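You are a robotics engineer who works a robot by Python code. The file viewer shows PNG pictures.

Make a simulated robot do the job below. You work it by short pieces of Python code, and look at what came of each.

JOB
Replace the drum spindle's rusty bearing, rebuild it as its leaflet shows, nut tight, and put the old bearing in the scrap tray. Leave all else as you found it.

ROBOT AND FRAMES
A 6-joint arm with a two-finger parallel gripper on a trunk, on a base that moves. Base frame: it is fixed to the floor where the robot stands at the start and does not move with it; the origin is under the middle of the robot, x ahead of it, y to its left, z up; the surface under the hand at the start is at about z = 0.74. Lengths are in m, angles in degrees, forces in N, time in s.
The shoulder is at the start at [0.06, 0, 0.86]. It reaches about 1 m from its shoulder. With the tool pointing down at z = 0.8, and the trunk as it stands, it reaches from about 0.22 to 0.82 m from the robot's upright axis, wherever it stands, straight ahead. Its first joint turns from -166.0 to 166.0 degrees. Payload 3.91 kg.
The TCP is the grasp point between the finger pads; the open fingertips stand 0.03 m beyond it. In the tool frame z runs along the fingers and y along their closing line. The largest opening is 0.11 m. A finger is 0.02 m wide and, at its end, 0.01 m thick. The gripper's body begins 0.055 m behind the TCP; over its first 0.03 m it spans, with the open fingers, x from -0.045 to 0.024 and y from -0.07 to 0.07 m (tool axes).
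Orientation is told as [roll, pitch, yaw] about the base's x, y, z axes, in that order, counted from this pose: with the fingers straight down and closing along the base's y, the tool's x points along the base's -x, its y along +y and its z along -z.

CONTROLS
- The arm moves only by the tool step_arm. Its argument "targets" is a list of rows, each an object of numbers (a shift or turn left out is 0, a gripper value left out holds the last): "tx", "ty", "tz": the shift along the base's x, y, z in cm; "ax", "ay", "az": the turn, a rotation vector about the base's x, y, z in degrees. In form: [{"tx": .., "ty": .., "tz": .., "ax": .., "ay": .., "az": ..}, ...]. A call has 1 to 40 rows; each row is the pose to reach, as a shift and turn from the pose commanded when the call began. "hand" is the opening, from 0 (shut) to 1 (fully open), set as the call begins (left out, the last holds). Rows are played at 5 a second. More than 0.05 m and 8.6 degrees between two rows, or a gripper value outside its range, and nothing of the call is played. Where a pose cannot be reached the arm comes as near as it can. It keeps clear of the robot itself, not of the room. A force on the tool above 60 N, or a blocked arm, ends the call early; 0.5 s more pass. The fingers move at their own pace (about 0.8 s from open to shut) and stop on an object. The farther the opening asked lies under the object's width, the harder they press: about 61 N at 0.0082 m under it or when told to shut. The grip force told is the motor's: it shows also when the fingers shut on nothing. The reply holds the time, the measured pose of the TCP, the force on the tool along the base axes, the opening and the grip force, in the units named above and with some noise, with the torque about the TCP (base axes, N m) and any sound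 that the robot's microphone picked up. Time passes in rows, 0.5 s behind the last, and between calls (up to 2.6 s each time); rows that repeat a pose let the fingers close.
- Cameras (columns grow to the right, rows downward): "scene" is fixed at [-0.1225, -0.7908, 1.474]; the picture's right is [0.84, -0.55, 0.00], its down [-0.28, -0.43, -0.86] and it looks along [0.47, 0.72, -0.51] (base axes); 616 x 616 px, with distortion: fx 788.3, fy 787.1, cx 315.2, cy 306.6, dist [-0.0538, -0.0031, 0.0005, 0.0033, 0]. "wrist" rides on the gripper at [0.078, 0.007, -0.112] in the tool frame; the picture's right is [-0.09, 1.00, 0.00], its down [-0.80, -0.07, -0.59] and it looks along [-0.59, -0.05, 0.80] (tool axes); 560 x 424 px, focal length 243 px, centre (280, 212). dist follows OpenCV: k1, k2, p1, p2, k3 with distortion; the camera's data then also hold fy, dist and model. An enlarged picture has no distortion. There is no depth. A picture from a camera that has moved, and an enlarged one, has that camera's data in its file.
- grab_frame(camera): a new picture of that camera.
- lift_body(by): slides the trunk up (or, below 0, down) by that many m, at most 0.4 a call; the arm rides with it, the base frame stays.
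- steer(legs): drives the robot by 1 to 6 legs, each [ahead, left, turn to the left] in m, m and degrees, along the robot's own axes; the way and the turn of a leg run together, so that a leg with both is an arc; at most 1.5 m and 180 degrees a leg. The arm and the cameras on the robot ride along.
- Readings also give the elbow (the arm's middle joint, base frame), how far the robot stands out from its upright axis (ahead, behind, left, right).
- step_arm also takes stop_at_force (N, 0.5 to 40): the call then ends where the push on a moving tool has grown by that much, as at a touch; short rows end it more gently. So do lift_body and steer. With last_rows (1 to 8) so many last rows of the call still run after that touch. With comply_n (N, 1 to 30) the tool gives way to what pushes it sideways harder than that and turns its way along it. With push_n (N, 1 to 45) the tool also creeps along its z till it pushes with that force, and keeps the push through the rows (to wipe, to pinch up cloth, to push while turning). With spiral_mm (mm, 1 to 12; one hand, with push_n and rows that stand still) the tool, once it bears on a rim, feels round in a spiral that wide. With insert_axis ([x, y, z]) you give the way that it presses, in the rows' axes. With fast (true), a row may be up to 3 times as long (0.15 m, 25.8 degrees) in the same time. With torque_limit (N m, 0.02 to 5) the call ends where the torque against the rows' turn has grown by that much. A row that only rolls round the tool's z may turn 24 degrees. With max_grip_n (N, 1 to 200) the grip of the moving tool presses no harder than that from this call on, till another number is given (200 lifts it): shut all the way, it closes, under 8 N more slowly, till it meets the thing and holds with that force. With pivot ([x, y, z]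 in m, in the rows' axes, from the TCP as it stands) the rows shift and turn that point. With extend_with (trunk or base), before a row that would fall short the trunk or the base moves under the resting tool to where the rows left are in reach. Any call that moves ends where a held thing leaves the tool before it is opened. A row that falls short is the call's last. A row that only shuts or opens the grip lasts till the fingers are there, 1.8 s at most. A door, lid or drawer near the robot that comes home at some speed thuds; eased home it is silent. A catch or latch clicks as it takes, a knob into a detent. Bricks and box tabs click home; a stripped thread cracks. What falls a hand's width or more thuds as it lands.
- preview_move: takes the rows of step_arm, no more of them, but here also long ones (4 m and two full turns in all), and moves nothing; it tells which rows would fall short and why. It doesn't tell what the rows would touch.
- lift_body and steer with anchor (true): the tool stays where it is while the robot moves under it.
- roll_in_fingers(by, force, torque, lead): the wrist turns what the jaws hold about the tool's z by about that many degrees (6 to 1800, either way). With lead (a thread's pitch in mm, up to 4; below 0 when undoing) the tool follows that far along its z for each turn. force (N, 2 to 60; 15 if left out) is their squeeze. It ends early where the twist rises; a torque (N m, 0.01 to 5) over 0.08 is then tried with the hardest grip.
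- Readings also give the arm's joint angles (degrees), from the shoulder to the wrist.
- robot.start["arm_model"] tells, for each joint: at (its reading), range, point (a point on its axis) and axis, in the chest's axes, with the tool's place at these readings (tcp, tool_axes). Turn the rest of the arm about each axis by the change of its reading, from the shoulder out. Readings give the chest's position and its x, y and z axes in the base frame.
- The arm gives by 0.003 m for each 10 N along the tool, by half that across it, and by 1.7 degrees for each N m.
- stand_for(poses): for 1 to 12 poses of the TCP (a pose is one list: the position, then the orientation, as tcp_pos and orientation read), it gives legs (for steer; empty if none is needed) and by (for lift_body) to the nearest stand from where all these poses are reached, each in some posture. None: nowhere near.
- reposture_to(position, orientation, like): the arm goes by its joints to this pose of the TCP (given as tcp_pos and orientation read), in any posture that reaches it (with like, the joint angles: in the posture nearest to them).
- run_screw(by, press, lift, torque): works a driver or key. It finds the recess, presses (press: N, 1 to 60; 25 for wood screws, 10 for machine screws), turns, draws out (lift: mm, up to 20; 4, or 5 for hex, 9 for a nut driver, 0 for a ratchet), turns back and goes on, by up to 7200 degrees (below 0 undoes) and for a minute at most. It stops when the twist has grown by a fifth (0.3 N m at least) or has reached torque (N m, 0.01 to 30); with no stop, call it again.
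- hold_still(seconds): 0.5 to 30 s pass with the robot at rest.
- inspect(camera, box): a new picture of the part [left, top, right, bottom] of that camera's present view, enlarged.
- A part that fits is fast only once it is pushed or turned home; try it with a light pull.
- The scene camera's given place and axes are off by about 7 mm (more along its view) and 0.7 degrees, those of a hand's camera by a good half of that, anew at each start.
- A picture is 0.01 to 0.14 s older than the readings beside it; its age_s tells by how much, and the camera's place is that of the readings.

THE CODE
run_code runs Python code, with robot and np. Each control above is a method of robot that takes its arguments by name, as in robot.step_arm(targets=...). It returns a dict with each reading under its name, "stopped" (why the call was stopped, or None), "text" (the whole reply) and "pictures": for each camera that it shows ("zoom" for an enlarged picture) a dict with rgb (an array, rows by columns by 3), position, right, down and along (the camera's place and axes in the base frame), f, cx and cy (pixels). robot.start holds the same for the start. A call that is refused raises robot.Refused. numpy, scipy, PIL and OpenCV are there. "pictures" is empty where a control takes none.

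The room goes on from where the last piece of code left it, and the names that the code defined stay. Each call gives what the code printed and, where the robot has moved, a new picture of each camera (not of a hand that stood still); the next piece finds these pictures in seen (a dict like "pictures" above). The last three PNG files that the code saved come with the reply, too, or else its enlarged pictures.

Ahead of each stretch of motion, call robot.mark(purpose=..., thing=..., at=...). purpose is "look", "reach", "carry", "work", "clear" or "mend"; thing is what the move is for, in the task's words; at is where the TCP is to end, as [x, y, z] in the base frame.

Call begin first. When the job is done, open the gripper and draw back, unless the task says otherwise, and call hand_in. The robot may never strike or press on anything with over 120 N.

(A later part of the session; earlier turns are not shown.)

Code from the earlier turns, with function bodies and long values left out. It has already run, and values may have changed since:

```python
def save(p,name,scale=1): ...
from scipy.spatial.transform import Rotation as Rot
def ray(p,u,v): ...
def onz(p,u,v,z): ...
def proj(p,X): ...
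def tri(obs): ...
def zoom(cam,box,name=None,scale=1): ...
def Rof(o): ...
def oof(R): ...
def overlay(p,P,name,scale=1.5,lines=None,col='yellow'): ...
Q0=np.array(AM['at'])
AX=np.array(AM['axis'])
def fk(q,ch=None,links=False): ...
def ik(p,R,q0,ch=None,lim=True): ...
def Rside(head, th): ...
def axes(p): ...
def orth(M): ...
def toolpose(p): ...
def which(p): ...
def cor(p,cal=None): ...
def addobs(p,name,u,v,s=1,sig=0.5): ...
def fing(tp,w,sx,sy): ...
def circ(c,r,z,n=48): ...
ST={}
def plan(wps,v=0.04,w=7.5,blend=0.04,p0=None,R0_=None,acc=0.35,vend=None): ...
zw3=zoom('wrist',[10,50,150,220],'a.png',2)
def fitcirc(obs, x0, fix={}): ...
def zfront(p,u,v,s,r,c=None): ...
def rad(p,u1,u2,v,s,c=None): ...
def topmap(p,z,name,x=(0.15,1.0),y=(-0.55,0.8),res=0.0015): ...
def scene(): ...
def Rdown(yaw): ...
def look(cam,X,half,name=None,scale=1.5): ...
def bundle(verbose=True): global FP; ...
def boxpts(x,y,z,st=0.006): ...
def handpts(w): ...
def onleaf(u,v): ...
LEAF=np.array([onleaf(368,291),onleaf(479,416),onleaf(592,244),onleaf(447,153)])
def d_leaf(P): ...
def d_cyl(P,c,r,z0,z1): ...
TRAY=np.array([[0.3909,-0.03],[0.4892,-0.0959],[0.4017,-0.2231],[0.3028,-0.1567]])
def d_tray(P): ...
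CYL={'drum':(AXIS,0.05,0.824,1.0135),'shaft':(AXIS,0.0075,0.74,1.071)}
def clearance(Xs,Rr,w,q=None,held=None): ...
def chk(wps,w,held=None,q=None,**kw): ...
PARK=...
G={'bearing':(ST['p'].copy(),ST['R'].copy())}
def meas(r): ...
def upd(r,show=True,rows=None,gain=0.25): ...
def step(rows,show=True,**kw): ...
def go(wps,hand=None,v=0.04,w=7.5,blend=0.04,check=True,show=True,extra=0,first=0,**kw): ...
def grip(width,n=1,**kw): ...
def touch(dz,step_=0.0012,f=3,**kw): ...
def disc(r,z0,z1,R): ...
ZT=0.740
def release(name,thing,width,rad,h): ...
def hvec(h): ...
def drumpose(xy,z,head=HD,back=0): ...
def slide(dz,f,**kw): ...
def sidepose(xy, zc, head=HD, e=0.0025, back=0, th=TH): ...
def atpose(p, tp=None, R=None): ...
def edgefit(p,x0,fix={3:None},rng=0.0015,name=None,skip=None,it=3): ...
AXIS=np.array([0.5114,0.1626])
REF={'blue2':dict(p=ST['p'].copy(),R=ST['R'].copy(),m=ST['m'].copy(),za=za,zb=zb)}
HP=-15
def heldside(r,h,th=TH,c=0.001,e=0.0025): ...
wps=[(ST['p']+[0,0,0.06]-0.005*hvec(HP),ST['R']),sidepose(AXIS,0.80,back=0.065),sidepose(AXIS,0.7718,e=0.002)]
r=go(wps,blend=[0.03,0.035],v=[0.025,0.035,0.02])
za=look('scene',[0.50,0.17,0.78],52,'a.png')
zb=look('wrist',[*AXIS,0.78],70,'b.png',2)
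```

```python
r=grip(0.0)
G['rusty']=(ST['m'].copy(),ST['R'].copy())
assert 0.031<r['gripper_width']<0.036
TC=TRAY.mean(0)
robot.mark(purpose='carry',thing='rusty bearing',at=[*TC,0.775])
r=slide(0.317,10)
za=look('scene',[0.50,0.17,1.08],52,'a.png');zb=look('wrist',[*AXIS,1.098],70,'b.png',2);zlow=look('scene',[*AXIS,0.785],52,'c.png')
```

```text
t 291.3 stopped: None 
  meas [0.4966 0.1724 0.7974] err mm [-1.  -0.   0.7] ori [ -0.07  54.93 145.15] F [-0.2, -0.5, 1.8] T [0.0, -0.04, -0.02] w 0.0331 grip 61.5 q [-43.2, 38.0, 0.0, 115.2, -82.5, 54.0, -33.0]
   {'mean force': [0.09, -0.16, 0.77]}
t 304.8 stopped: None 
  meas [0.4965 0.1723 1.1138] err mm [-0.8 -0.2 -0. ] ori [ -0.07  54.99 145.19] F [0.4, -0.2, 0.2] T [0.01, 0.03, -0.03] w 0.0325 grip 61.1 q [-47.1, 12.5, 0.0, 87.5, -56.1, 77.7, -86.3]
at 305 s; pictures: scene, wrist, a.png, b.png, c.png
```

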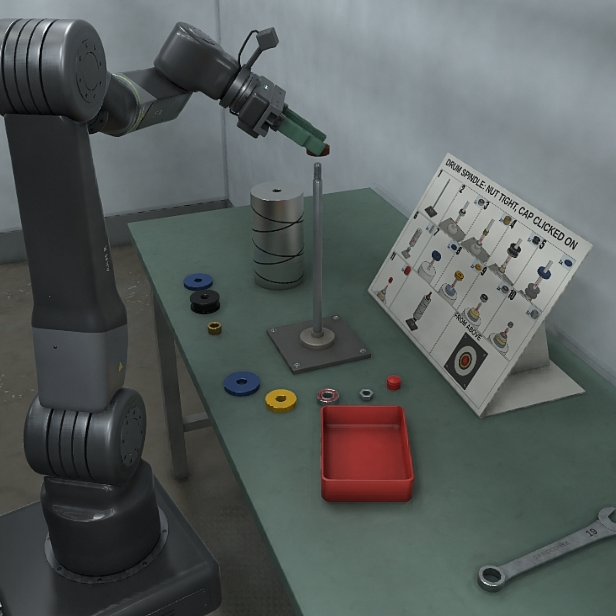

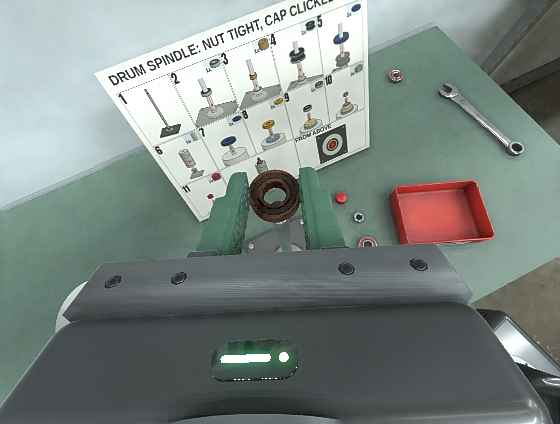

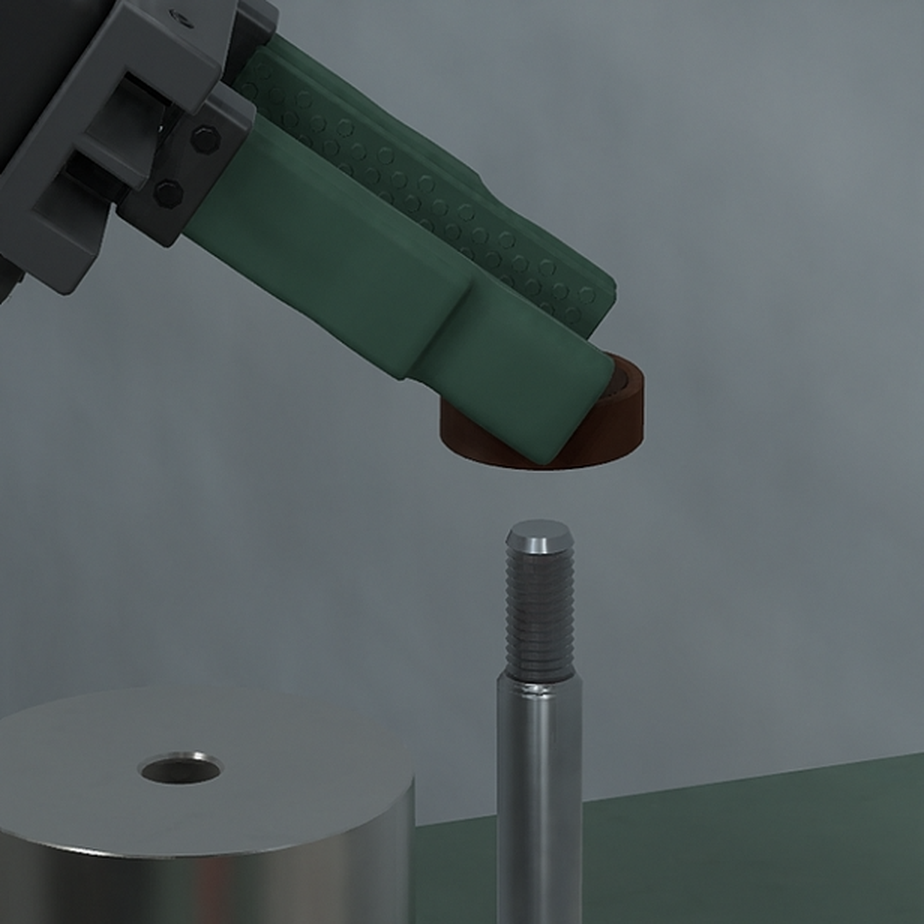

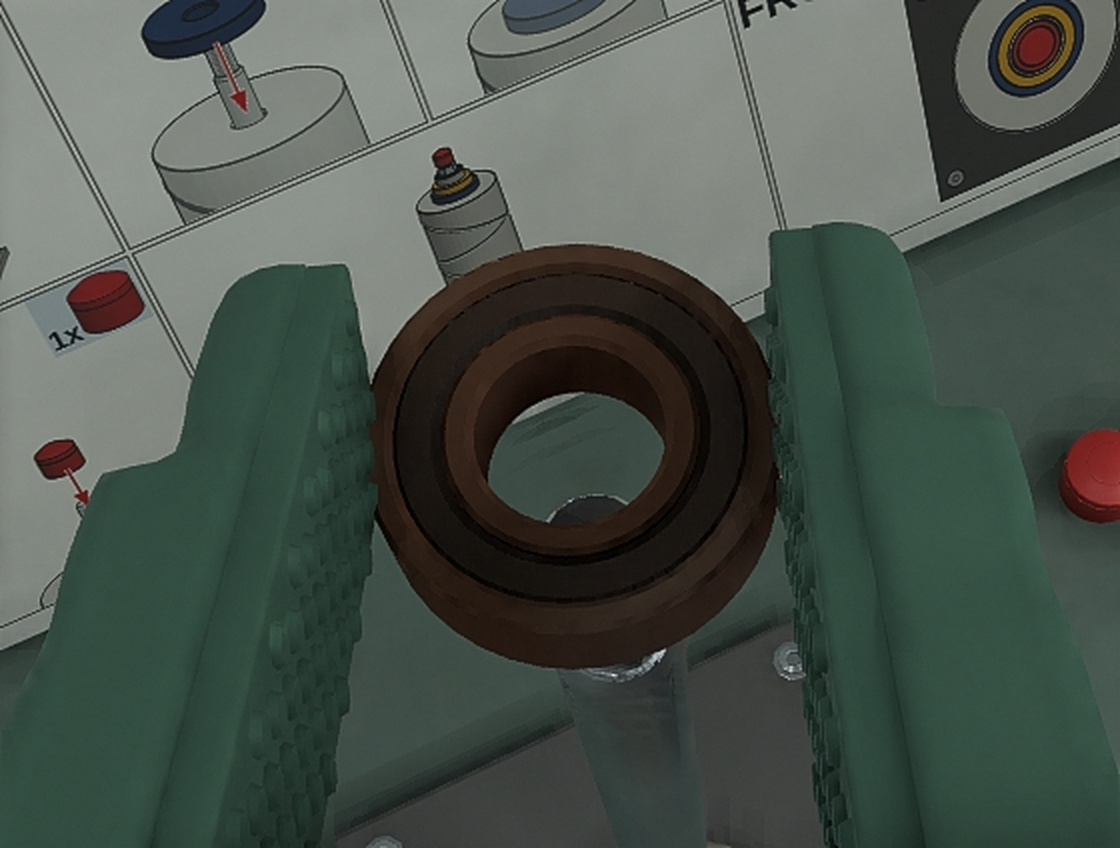

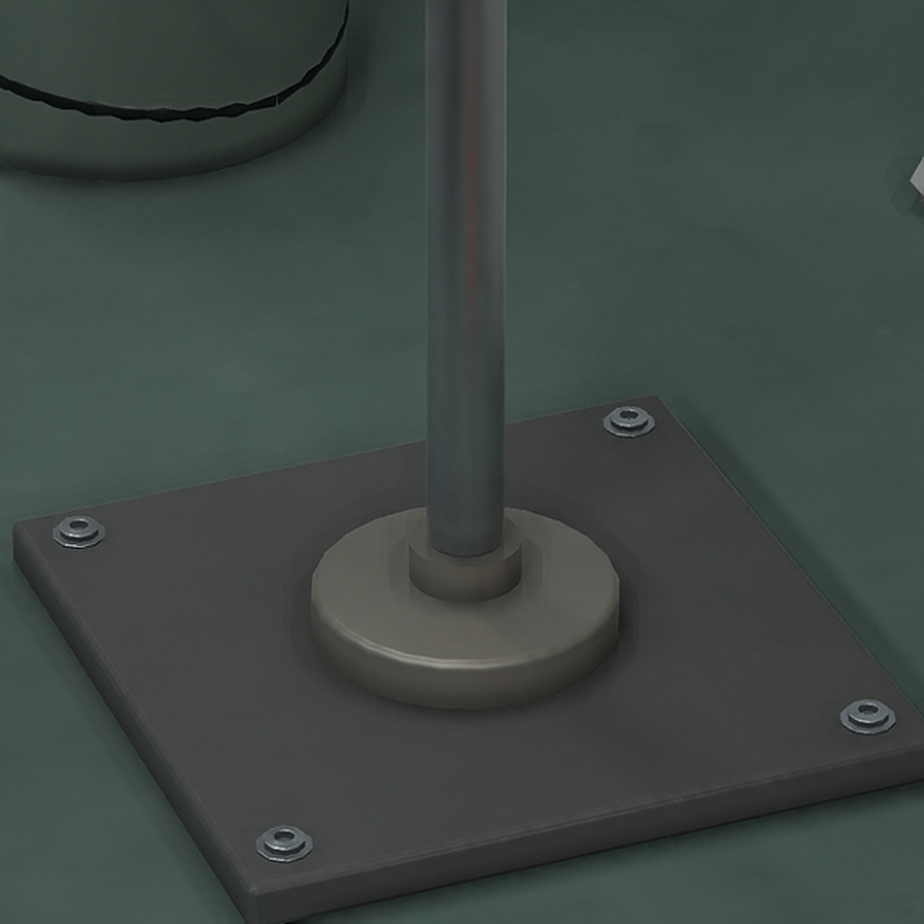

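```python
REF['rusty']=dict(p=ST['p'].copy(),R=ST['R'].copy(),m=ST['m'].copy(),za=za,zb=zb)
del CYL['stack']
zn=look('wrist',[0.707,-0.335,0.75],45,'a.png',2)
xn,n=edgefit(zn,[0.707,-0.335,0.751,0.0175],fix={2:None,3:None},rng=0.005);print(xn,n)
xn1,n=edgefit(zw3,[0.707,-0.336,0.751,0.0175],fix={2:None,3:None},rng=0.004);print(xn1,n)
overlay(cor(zn),None,'a.png',2,lines=[circ(xn,0.0175,0.751)])
overlay(cor(ST['w']),None,'b.png',2,lines=[np.c_[np.vstack([TRAY,TRAY[:1]]),[0.779]*5],np.vstack([LEAF,LEAF[:1]])])
NB=np.array([0.707,-0.335]);CYL['new']=(NB,0.0175,ZT,ZT+0.011)
hb=heldside(0.0175,0.011,c=0.003)
TS=TC+0.008*hvec(-55)[:2]
w1=[sidepose([0.42,-0.03],1.08,-50,th=45),sidepose(TS,0.86,-57,th=53),sidepose(TS,0.757,-57,th=53)]
qs=chk(w1,0.05,held=hb,blend=[0.12,0.06])
for h in (-45,-50,-55):
    print(h)
    w2=[sidepose(TS,0.86,-57,th=53),sidepose(NB,0.83,h,back=0.06,th=38),sidepose(NB,0.7425,h)]
    q2=chk(w2,0.05,q=qs[-1,:7],p0=w1[-1][0],R0_=w1[-1][1],blend=[0.05,0.06]);print(q2[-1].round(0))
    w3=[sidepose(NB,0.83,h,back=0.05),sidepose([0.47,-0.05],1.10,-42),sidepose(AXIS,1.09)]
    q3=chk(w3,0.035,held=hb,q=q2[-1,:7],p0=w2[-1][0],R0_=w2[-1][1],blend=[0.05,0.12])
```

```text
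[ 0.7081 -0.3336  0.751   0.0175] 74
[ 0.7067 -0.3376  0.751   0.0175] 24
16 rows
clear mm: {'held-table': 10, 'held-shaft': 13, 'finger-shaft': 15, 'finger-table': 17, 'finger-tray': 19, 'body-tray': 26, 'held-tray': 31} 
 q min [-46.  -4.   0.  88. -95.  28. -91.   0.] max [  5.9  22.3   0.  134.8 -44.3  79.1 -40.1   0. ]
-45
15 rows
clear mm: {'finger-table': 2, 'finger-new': 8, 'finger-tray': 19, 'body-table': 25, 'body-leaf': 36, 'wrist-leaf': 37, 'body-tray': 38} 
 q min [  -2.   10.    0.   85. -127.   19.  -79.    0.] max [ 25.6  53.6   0.  134.2 -58.   37.  -39.9   0. ]
[  26.   54.    0.   85. -127.   20.  -40.    0.]
20 rows
clear mm: {'held-new': 0, 'finger-new': 2, 'held-table': 11, 'finger-table': 13, 'held-shaft': 16, 'finger-shaft': 18, 'body-table': 36, 'body-leaf': 37, 'wrist-leaf': 39} 
 q min [ -47.   -0.    0.   87. -125.   20.  -96.    0.] max [ 25.2  52.    0.  106.4 -56.   77.8 -41.3   0. ]
-50
15 rows
clear mm: {'finger-table': 2, 'finger-new': 8, 'finger-tray': 19, 'body-leaf': 25, 'wrist-leaf': 25, 'body-table': 25, 'fore-leaf': 35, 'body-tray': 38} 
 q min [  -2.   11.    0.   85. -115.   24.  -79.    0.] max [ 22.9  54.3   0.  134.2 -57.9  37.5 -46.    0. ]
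[  23.   54.    0.   85. -115.   24.  -46.    0.]
20 rows
clear mm: {'held-new': 0, 'finger-new': 2, 'held-table': 11, 'finger-table': 13, 'held-shaft': 16, 'finger-shaft': 18, 'body-leaf': 25, 'wrist-leaf': 26, 'body-table': 36, 'fore-leaf': 42} 
 q min [ -47.   -0.    0.   86. -114.   24.  -95.    0.] max [ 22.4  52.7   0.  105.7 -56.   77.8 -47.8   0. ]
-55
15 rows
clear mm: {'finger-table': 2, 'finger-new': 8, 'wrist-leaf': 11, 'body-leaf': 14, 'finger-tray': 19, 'fore-leaf': 21, 'body-table': 25, 'body-tray': 38, 'finger-leaf': 44} 
 q min [  -2.   11.    0.   84. -105.   29.  -78.    0.] max [ 20.5  55.1   0.  134.2 -57.7  38.  -46.1   0. ]
[  20.   55.    0.   84. -105.   29.  -51.    0.]
20 rows
clear mm: {'held-new': 0, 'finger-new': 2, 'held-table': 11, 'wrist-leaf': 13, 'finger-table': 13, 'body-leaf': 14, 'held-shaft': 16, 'finger-shaft': 18, 'fore-leaf': 27, 'body-table': 36} 
 q min [ -47.    0.    0.   85. -104.   29.  -95.    0.] max [ 19.9  53.5   0.  104.9 -56.   77.8 -52.4   0. ]
at 305 s; pictures: a.png, b.png
```

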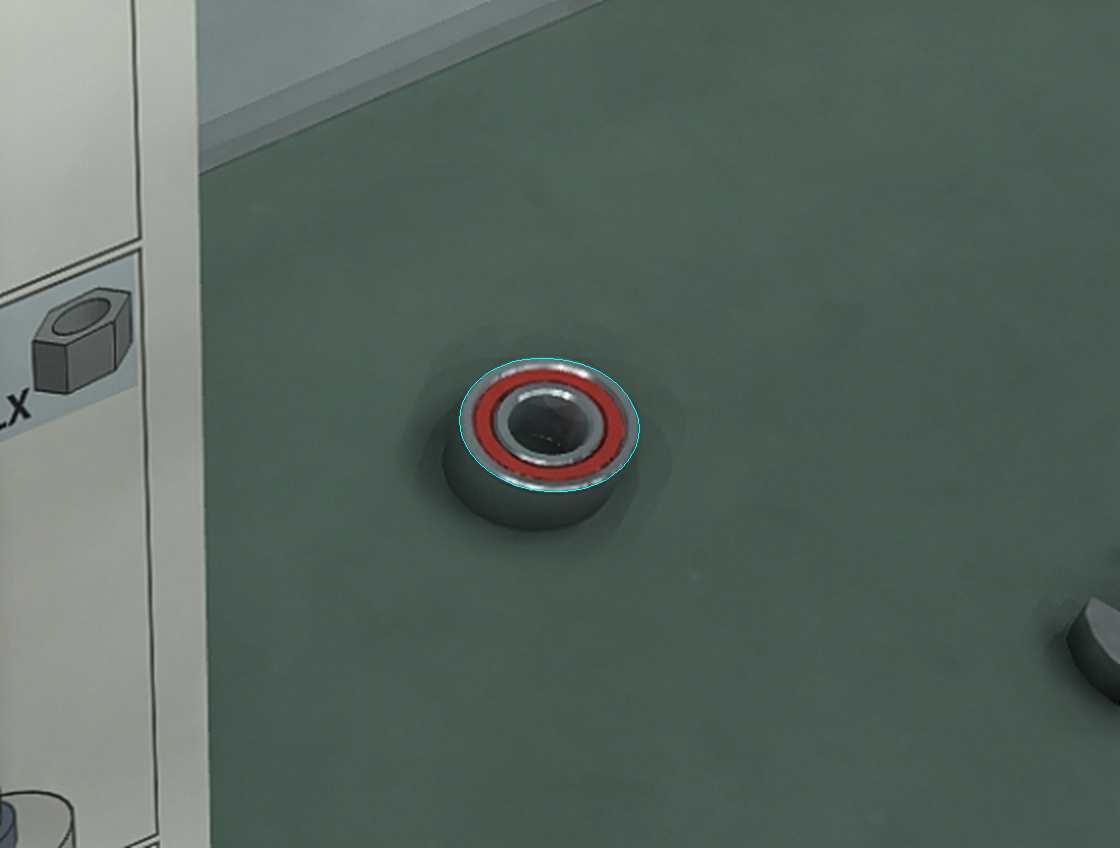

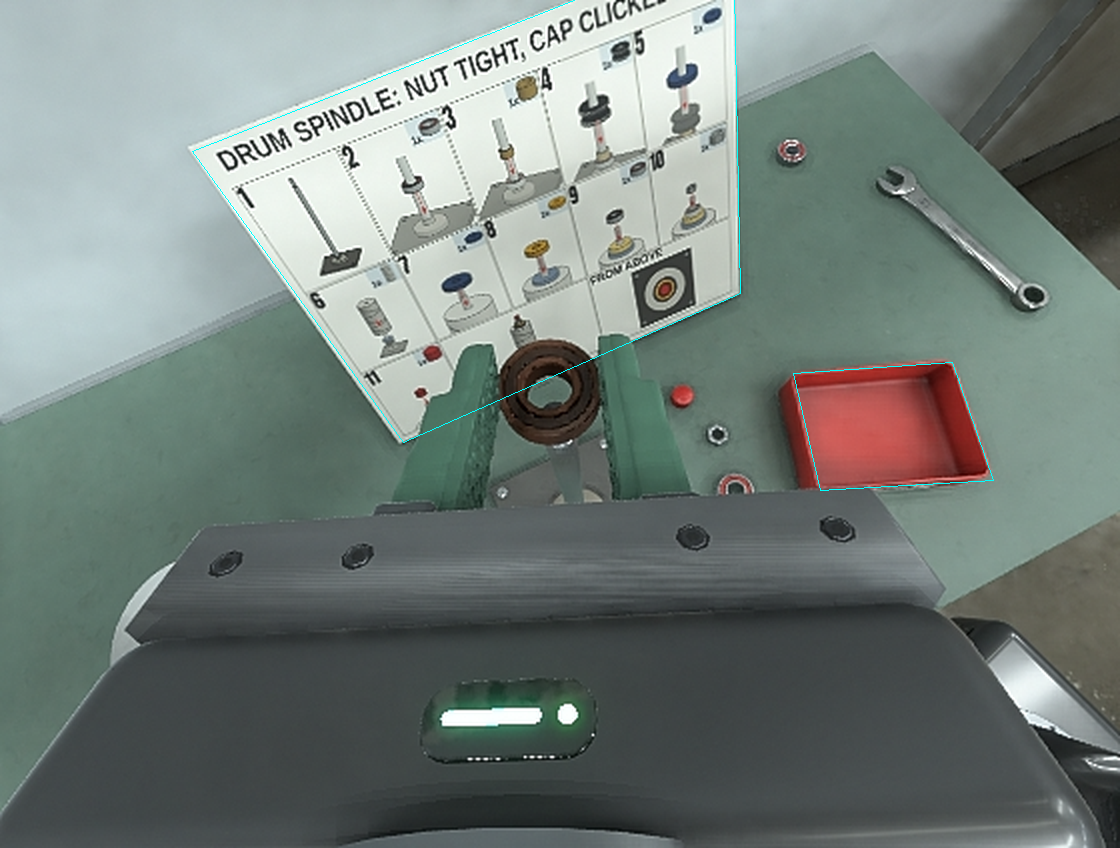

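```python
robot.mark(purpose='carry',thing='rusty bearing',at=[*sidepose(TS,0.751,-57,th=53)[0]])
r=go(w1,blend=[0.12,0.06],v=[0.04,0.04,0.03])
assert r['stopped'] is None
r=touch(-0.014)
za=look('scene',[*TC,0.78],80,'a.png')
```

```text
t 308.7 stopped: None 
  meas [ 0.3964 -0.1272  0.7877] err mm [-0.  -0.9  1. ] ori [ -0.42  36.9  122.61] F [-0.1, -0.4, 0.2] T [0.01, -0.02, -0.01] w 0.0325 grip 60.8 q [6.1, 22.1, 0.0, 135.0, -95.3, 27.9, -39.4]
t 310.7 stopped: stopped in row 8: the force on the tool changed by as much as was asked; the commanded pose now lies on the row's line, as far along as the tool got 
  meas [ 0.3956 -0.1273  0.7824] err mm [-0.7 -0.8  0. ] ori [ -0.37  37.1  122.65] F [-0.1, 0.8, 1.7] T [-0.04, -0.03, 0.0] w 0.0325 grip 60.6 q [7.0, 23.2, 0.0, 135.3, -98.8, 27.8, -36.4]
at 311 s; pictures: scene, wrist, a.png
```

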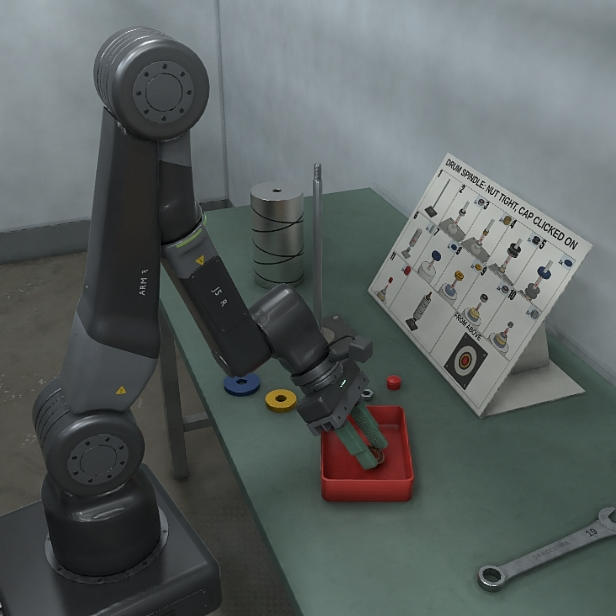

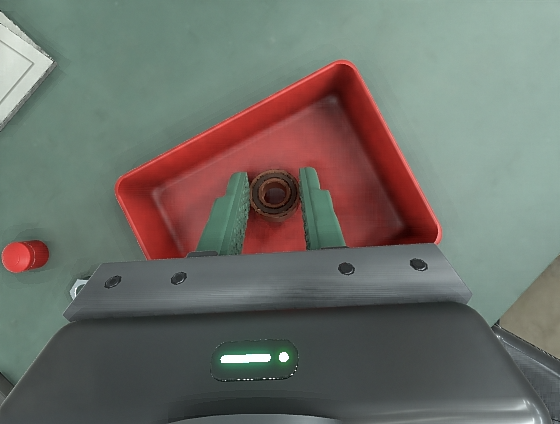

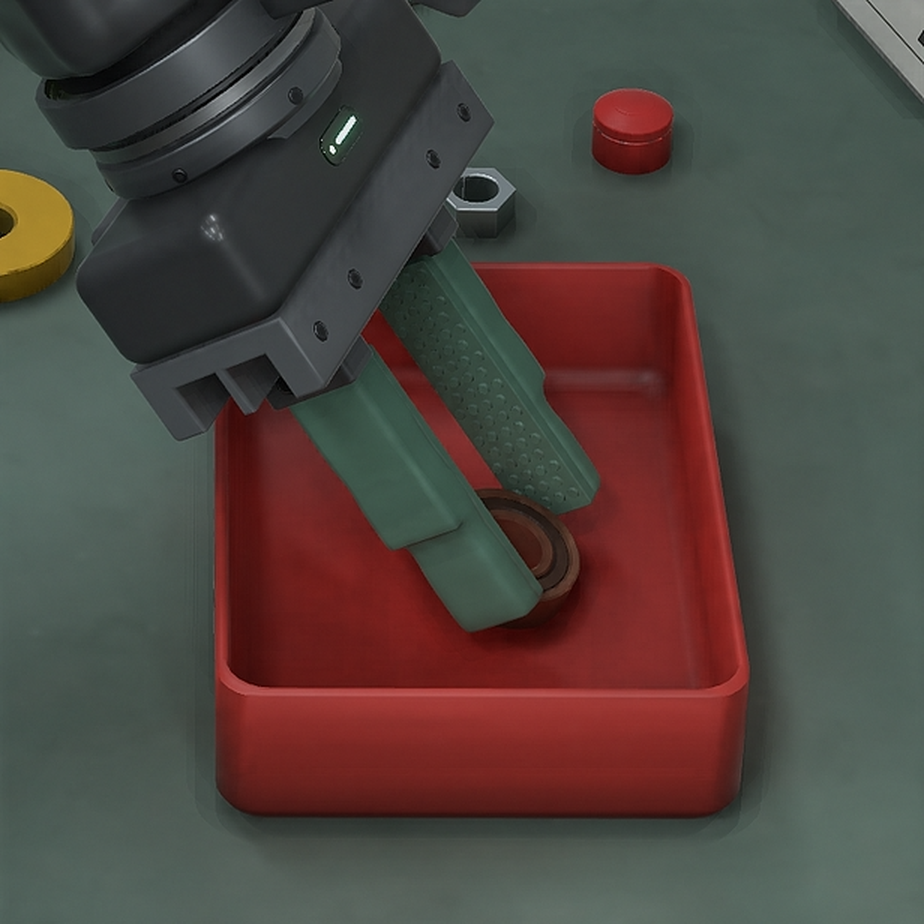

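```python
def fk6axis(q):
    R=np.eye(3)
    for i in (0,1,3,4): R=R@Rot.from_rotvec(AX[i]/np.linalg.norm(AX[i])*np.radians(q[i]-Q0[i])).as_matrix()
    return R@AX[5]
def clearance(Xs,Rr,w,q=None,held=None):
    q=np.array(ST['r']['joint angles'] if q is None else q,float);HP=handpts(w);best={};qs=[]
    if held is not None: HP['held']=held
    for x,r_ in zip(Xs,Rr):
        R=r_.as_matrix();q,e=ik(x,R,q);qs.append(np.r_[q,e]);_,_,L=fk(q,links=True);a6=fk6axis(q)
        parts={k:(x+v@R.T,0) for k,v in HP.items()}
        parts['wrist']=(np.linspace(L[5],L[6],4),0.052);parts['fore']=(np.vstack([np.linspace(L[4],L[5],10),np.linspace(0.5*(L[4]+L[5])+0.03*a6,L[5]+0.06*a6,8)]),0.048)
        for k,(P,rr) in parts.items():
            ds={'leaf':d_leaf(P),'tray':d_tray(P),'table':P[:,2]-ZT};ds.update({n:d_cyl(P,*c) for n,c in CYL.items()})
            for n,d in ds.items(): best[(k,n)]=min(best.get((k,n),9),d.min()-rr)
    qs=np.array(qs)
    print('clear mm:',{f'{a}-{b}':int(round(v*1000)) for (a,b),v in sorted(best.items(),key=lambda t:t[1]) if v<0.045},'\n q min',qs.min(0).round(0),'max',qs.max(0).round(1))
    return qs
robot.mark(purpose='clear',thing='rusty bearing',at=[*ST['p']])
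r=grip(0.052)
HN=-44;NB=np.array([0.7075,-0.335])
w2=[(ST['p']+[0,0,0.11],ST['R']),sidepose(NB,0.83,HN,back=0.075,th=38),sidepose(NB,0.765,HN,back=0.015)]
q2=chk(w2,0.052,blend=[0.04,0.05],v=[0.03,0.035,0.025])
q3=chk([sidepose(NB,0.7425,HN)],0.052,q=q2[-1,:7],p0=w2[-1][0],R0_=w2[-1][1])
print(np.abs(np.diff(q2[:,:7],axis=0)).max(0))
```

```text
t 312.1 stopped: None 
  meas [ 0.3963 -0.1244  0.7814] err mm [ 0.1  2.3 -1. ] ori [ -0.27  37.02 122.76] F [-0.1, -0.4, -0.5] T [0.01, 0.02, 0.0] w 0.0526 grip 0.1 q [6.7, 23.4, 0.0, 135.2, -98.7, 27.9, -36.2]
   {'mean force': [0.33, 0.26, 0.28]}
17 rows
clear mm: {'finger-new': 17, 'finger-tray': 19, 'finger-table': 23, 'body-tray': 32, 'body-leaf': 36, 'wrist-leaf': 42} 
 q min [  -2.    9.    0.   88. -127.   18.  -80.    0.] max [ 25.4  50.1   0.  134.6 -57.1  38.  -41.    0. ]
3 rows
clear mm: {'finger-table': 2, 'finger-new': 8, 'body-table': 25, 'wrist-leaf': 39, 'body-leaf': 42} 
 q min [  26.   51.    0.   85. -130.   19.  -40.    0.] max [  26.1   53.5    0.    87.2 -127.5   19.   -38.4    0. ]
[ 3.8964  4.6517  0.      4.2383 12.9271  4.2558 12.2694]
at 312 s; pictures: scene, wrist
```

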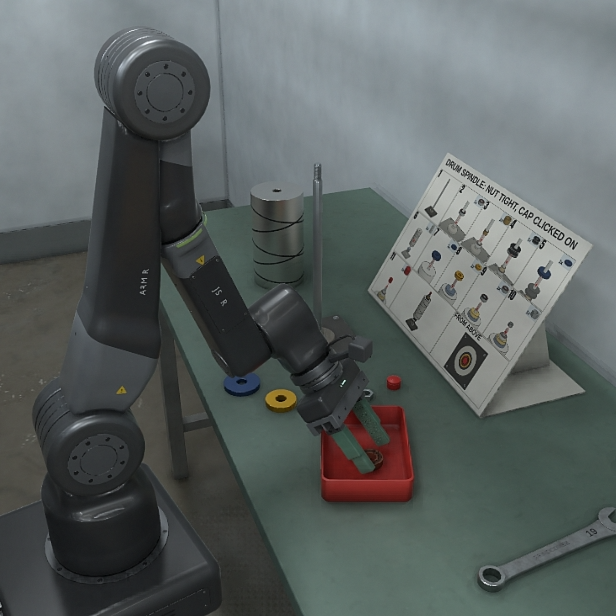

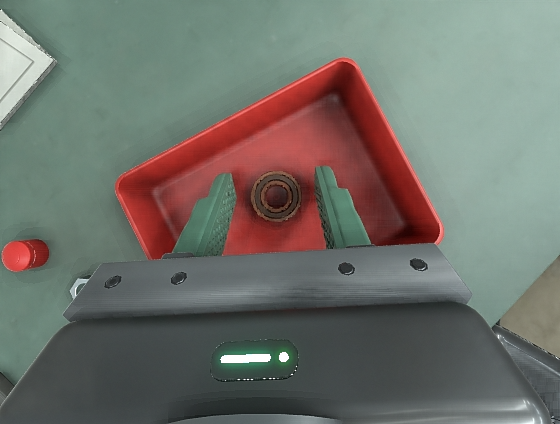

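```python
robot.mark(purpose='reach',thing='new bearing',at=[*sidepose(NB,0.7425,HN)[0]])
r=go(w2,blend=[0.04,0.05],v=[0.025,0.032,0.022])
zb=look('wrist',[*NB,0.751],70,'b.png',2)
xn,n=edgefit(atpose(zb,ST['m']),[*NB,0.751,0.0175],rng=0.005,name='a.png');print(xn,n)
xn2,n=edgefit(atpose(zb,ST['m']),[*xn[:2],0.7505,0.0175],fix={2:None,3:None},rng=0.002);print(xn2,n)
```

```text
t 316.9 stopped: None 
  meas [ 0.6847 -0.3126  0.7898] err mm [-0.1  0.5 -0.2] ori [ -0.28  55.03 135.72] F [-1.0, -0.1, -0.3] T [0.0, -0.01, 0.0] w 0.0526 grip 0.1 q [25.4, 49.9, 0.0, 88.4, -127.6, 19.3, -39.8]
[ 0.7113 -0.3378  0.739   0.0175] 50
[ 0.7091 -0.3366  0.7505  0.0175] 40
at 317 s; pictures: scene, wrist, b.png, a.png
```

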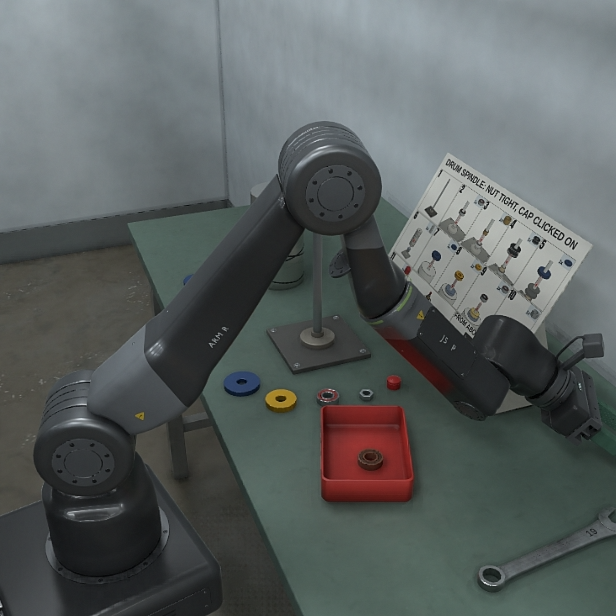

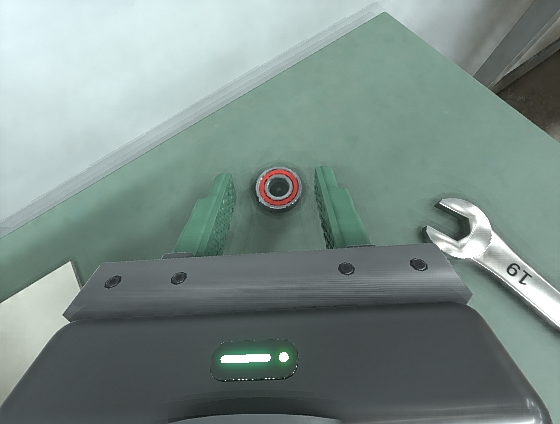

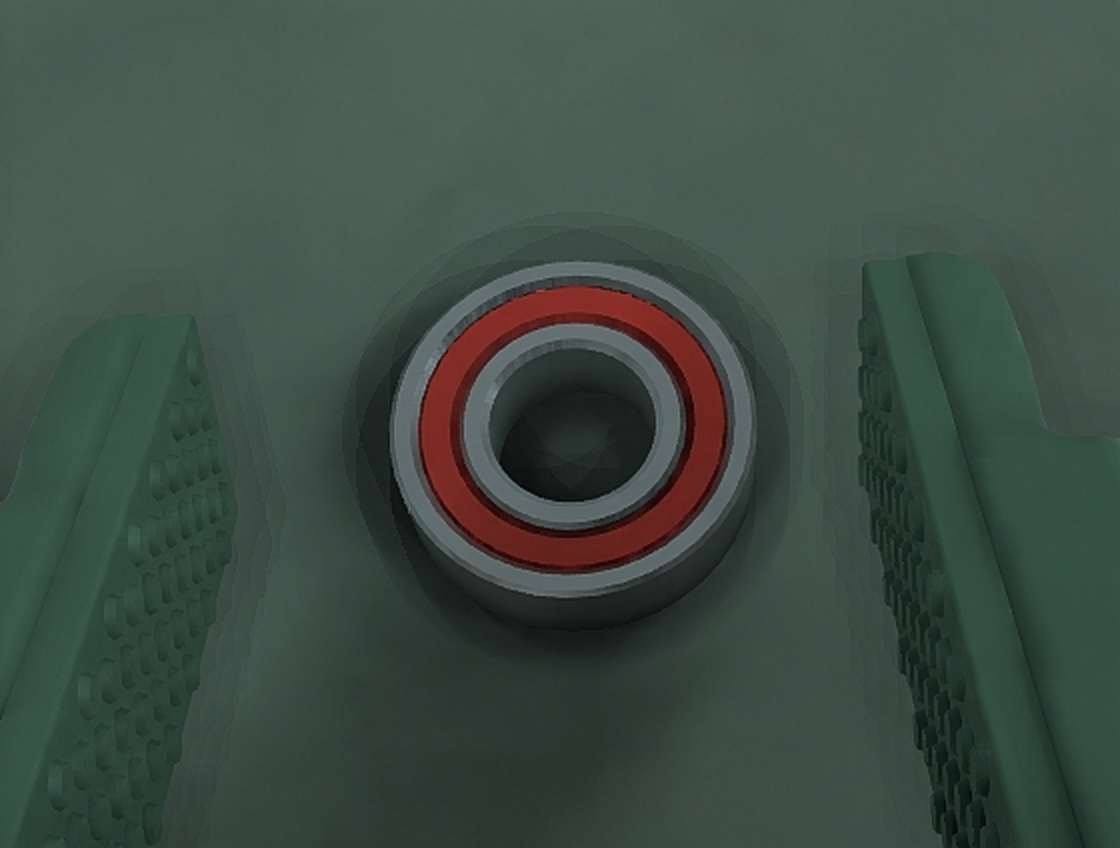

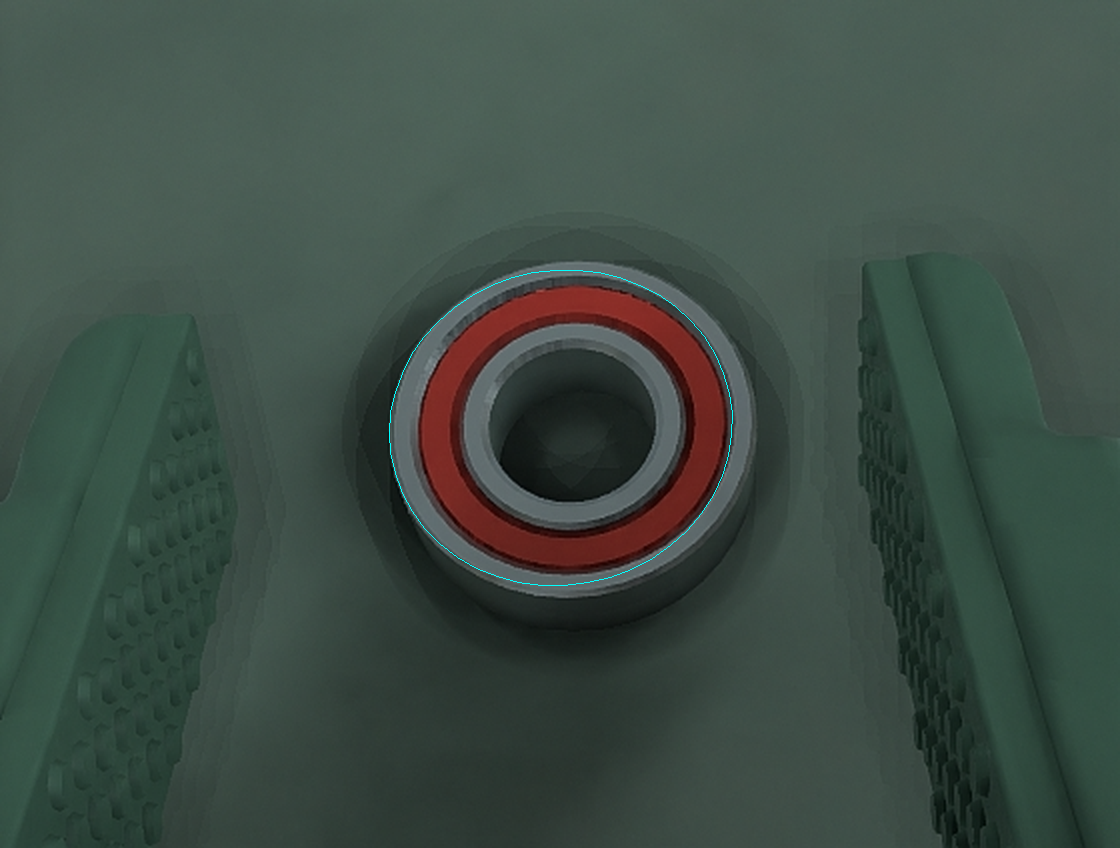

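```python
pw=atpose(zb,ST['m'])
xn,res=fitcirc([(pw,[(390,437),(757,420),(573,261),(568,598)],2)],[*NB,0.751,0.0175],{3:0.0175});print(xn,res)
xn,n=edgefit(pw,xn,rng=0.0005,name='a.png');print(xn,n)
q=np.array(ST['r']['joint angles']);_,_,L=fk(q,links=True);a6=fk6axis(q)
zf=zoom('scene',[400,290,560,450]);P=np.array([L[5]+s*a6 for s in (-0.05,0,0.05,0.10,0.12)]);print(P);overlay(cor(zf),P,'b.png')
```

```text
[ 0.7061 -0.3354  0.7504  0.0175] [ 0.02  0.02 -0.03 -0.02]
[ 0.7068 -0.3356  0.749   0.0175] 94
[[ 0.6018 -0.1799  0.9334]
 [ 0.562  -0.1947  0.907 ]
 [ 0.5222 -0.2096  0.8807]
 [ 0.4825 -0.2245  0.8543]
 [ 0.4665 -0.2304  0.8438]]
at 317 s; pictures: a.png, b.png
```

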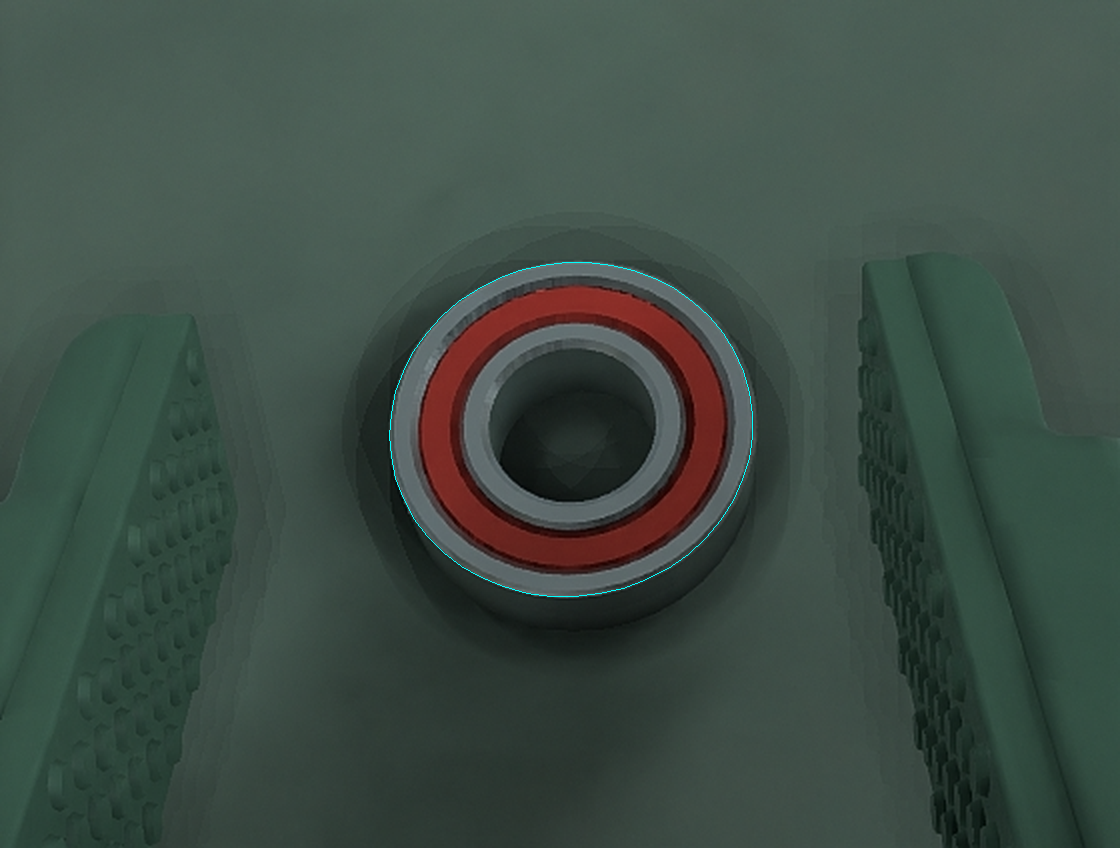

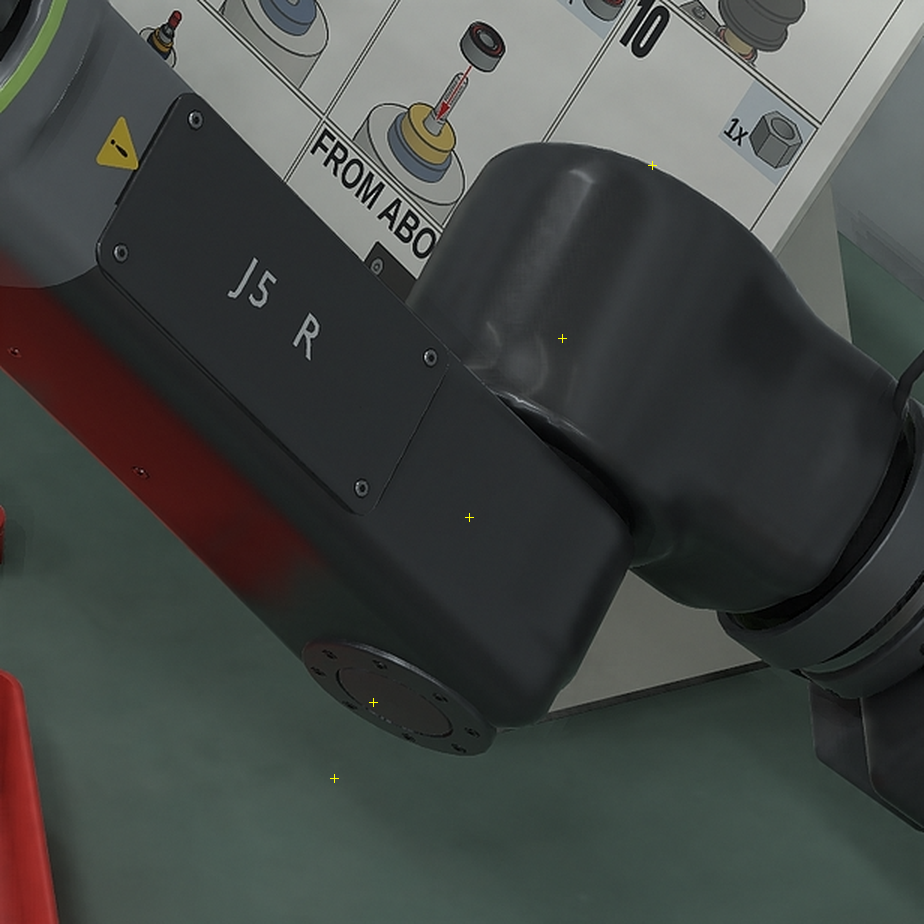

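```python
NB=np.array([0.7063,-0.3355])
r=go([sidepose(NB,0.7430,HN,e=0.0022)],v=0.012)
r=grip(0.0)
G['new']=(ST['m'].copy(),ST['R'].copy())
assert 0.031<r['gripper_width']<0.036
zb=look('wrist',[*NB,0.751],70,'b.png',2)
del CYL['new']
w3=[sidepose(NB,0.82,HN,back=0.04),sidepose([0.47,-0.06],1.10,-42),sidepose([0.50,0.10],1.105,-37),sidepose(AXIS,1.085,e=0.0022)]
q3=chk(w3,0.035,held=hb,blend=[0.05,0.10,0.04],v=[0.025,0.04,0.035,0.025]);print(np.abs(np.diff(q3[:,:7],axis=0)).max(0))
```

```text
t 318.2 stopped: None 
  meas [ 0.6941 -0.3237  0.7683] err mm [-0.1  0.   0.3] ori [ -0.17  55.   135.84] F [0.7, 0.3, 0.0] T [0.0, 0.05, 0.01] w 0.0526 grip 0.0 q [26.3, 53.1, 0.0, 85.9, -130.8, 19.3, -37.1]
t 319.4 stopped: None 
  meas [ 0.6953 -0.3245  0.7683] err mm [ 1.2 -0.8  0.3] ori [ -0.11  54.89 135.87] F [-0.6, 0.0, -0.2] T [0.03, 0.0, 0.02] w 0.0324 grip 59.5 q [26.3, 53.2, 0.0, 85.7, -130.0, 19.0, -37.9]
   {'mean force': [-0.01, -0.01, 0.12]}
23 rows
clear mm: {'held-table': 11, 'held-shaft': 13, 'finger-table': 14, 'finger-shaft': 16, 'body-table': 37, 'body-leaf': 39, 'wrist-leaf': 42} 
 q min [ -47.   -1.    0.   86. -128.   19.  -98.    0.] max [ 25.9  51.8   0.  106.6 -55.4  77.4 -39.8   0. ]
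[6.373  4.8309 0.     3.5057 8.2139 6.8903 6.699 ]
at 319 s; pictures: scene, wrist, b.png
```

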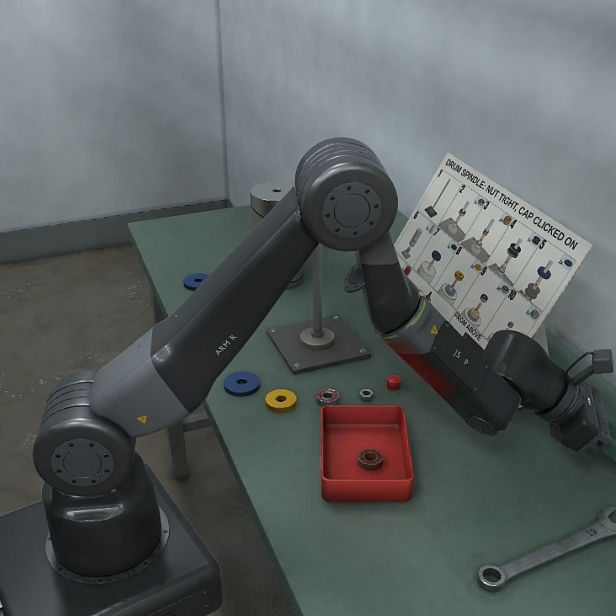

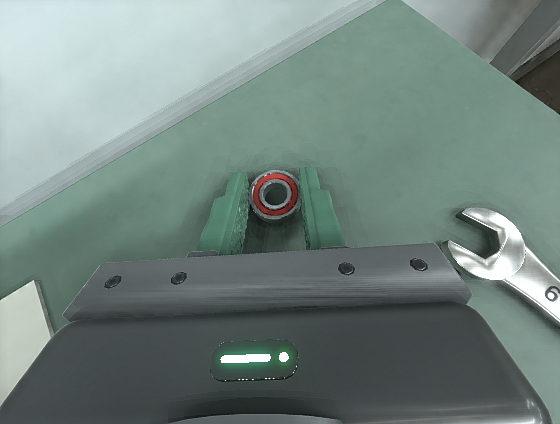

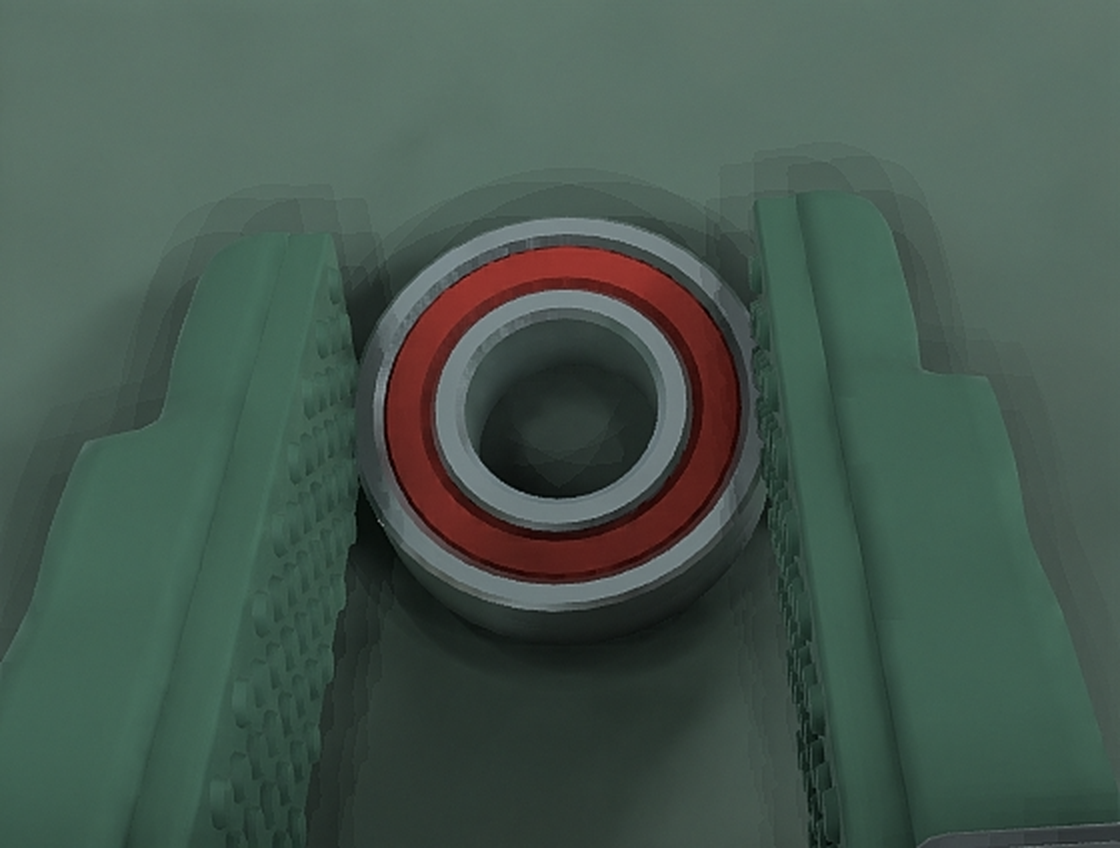

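```python
robot.mark(purpose='carry',thing='new bearing',at=[*sidepose(AXIS,0.773,e=0.0022)[0]])
r=go(w3,blend=[0.05,0.10,0.04],v=[0.025,0.04,0.035,0.025])
za=look('scene',[0.50,0.17,1.08],52,'a.png');zb=look('wrist',[*AXIS,1.09],70,'b.png',2)
```

```text
t 325.2 stopped: None 
  meas [0.4988 0.172  1.1079] err mm [ 1.3 -0.3 -2.1] ori [  0.22  54.92 145.02] F [1.0, -1.2, -1.0] T [-0.02, 0.04, -0.01] w 0.0322 grip 58.0 q [-47.0, 12.9, 0.0, 88.1, -56.3, 77.4, -85.4]
at 325 s; pictures: scene, wrist, a.png, b.png
```

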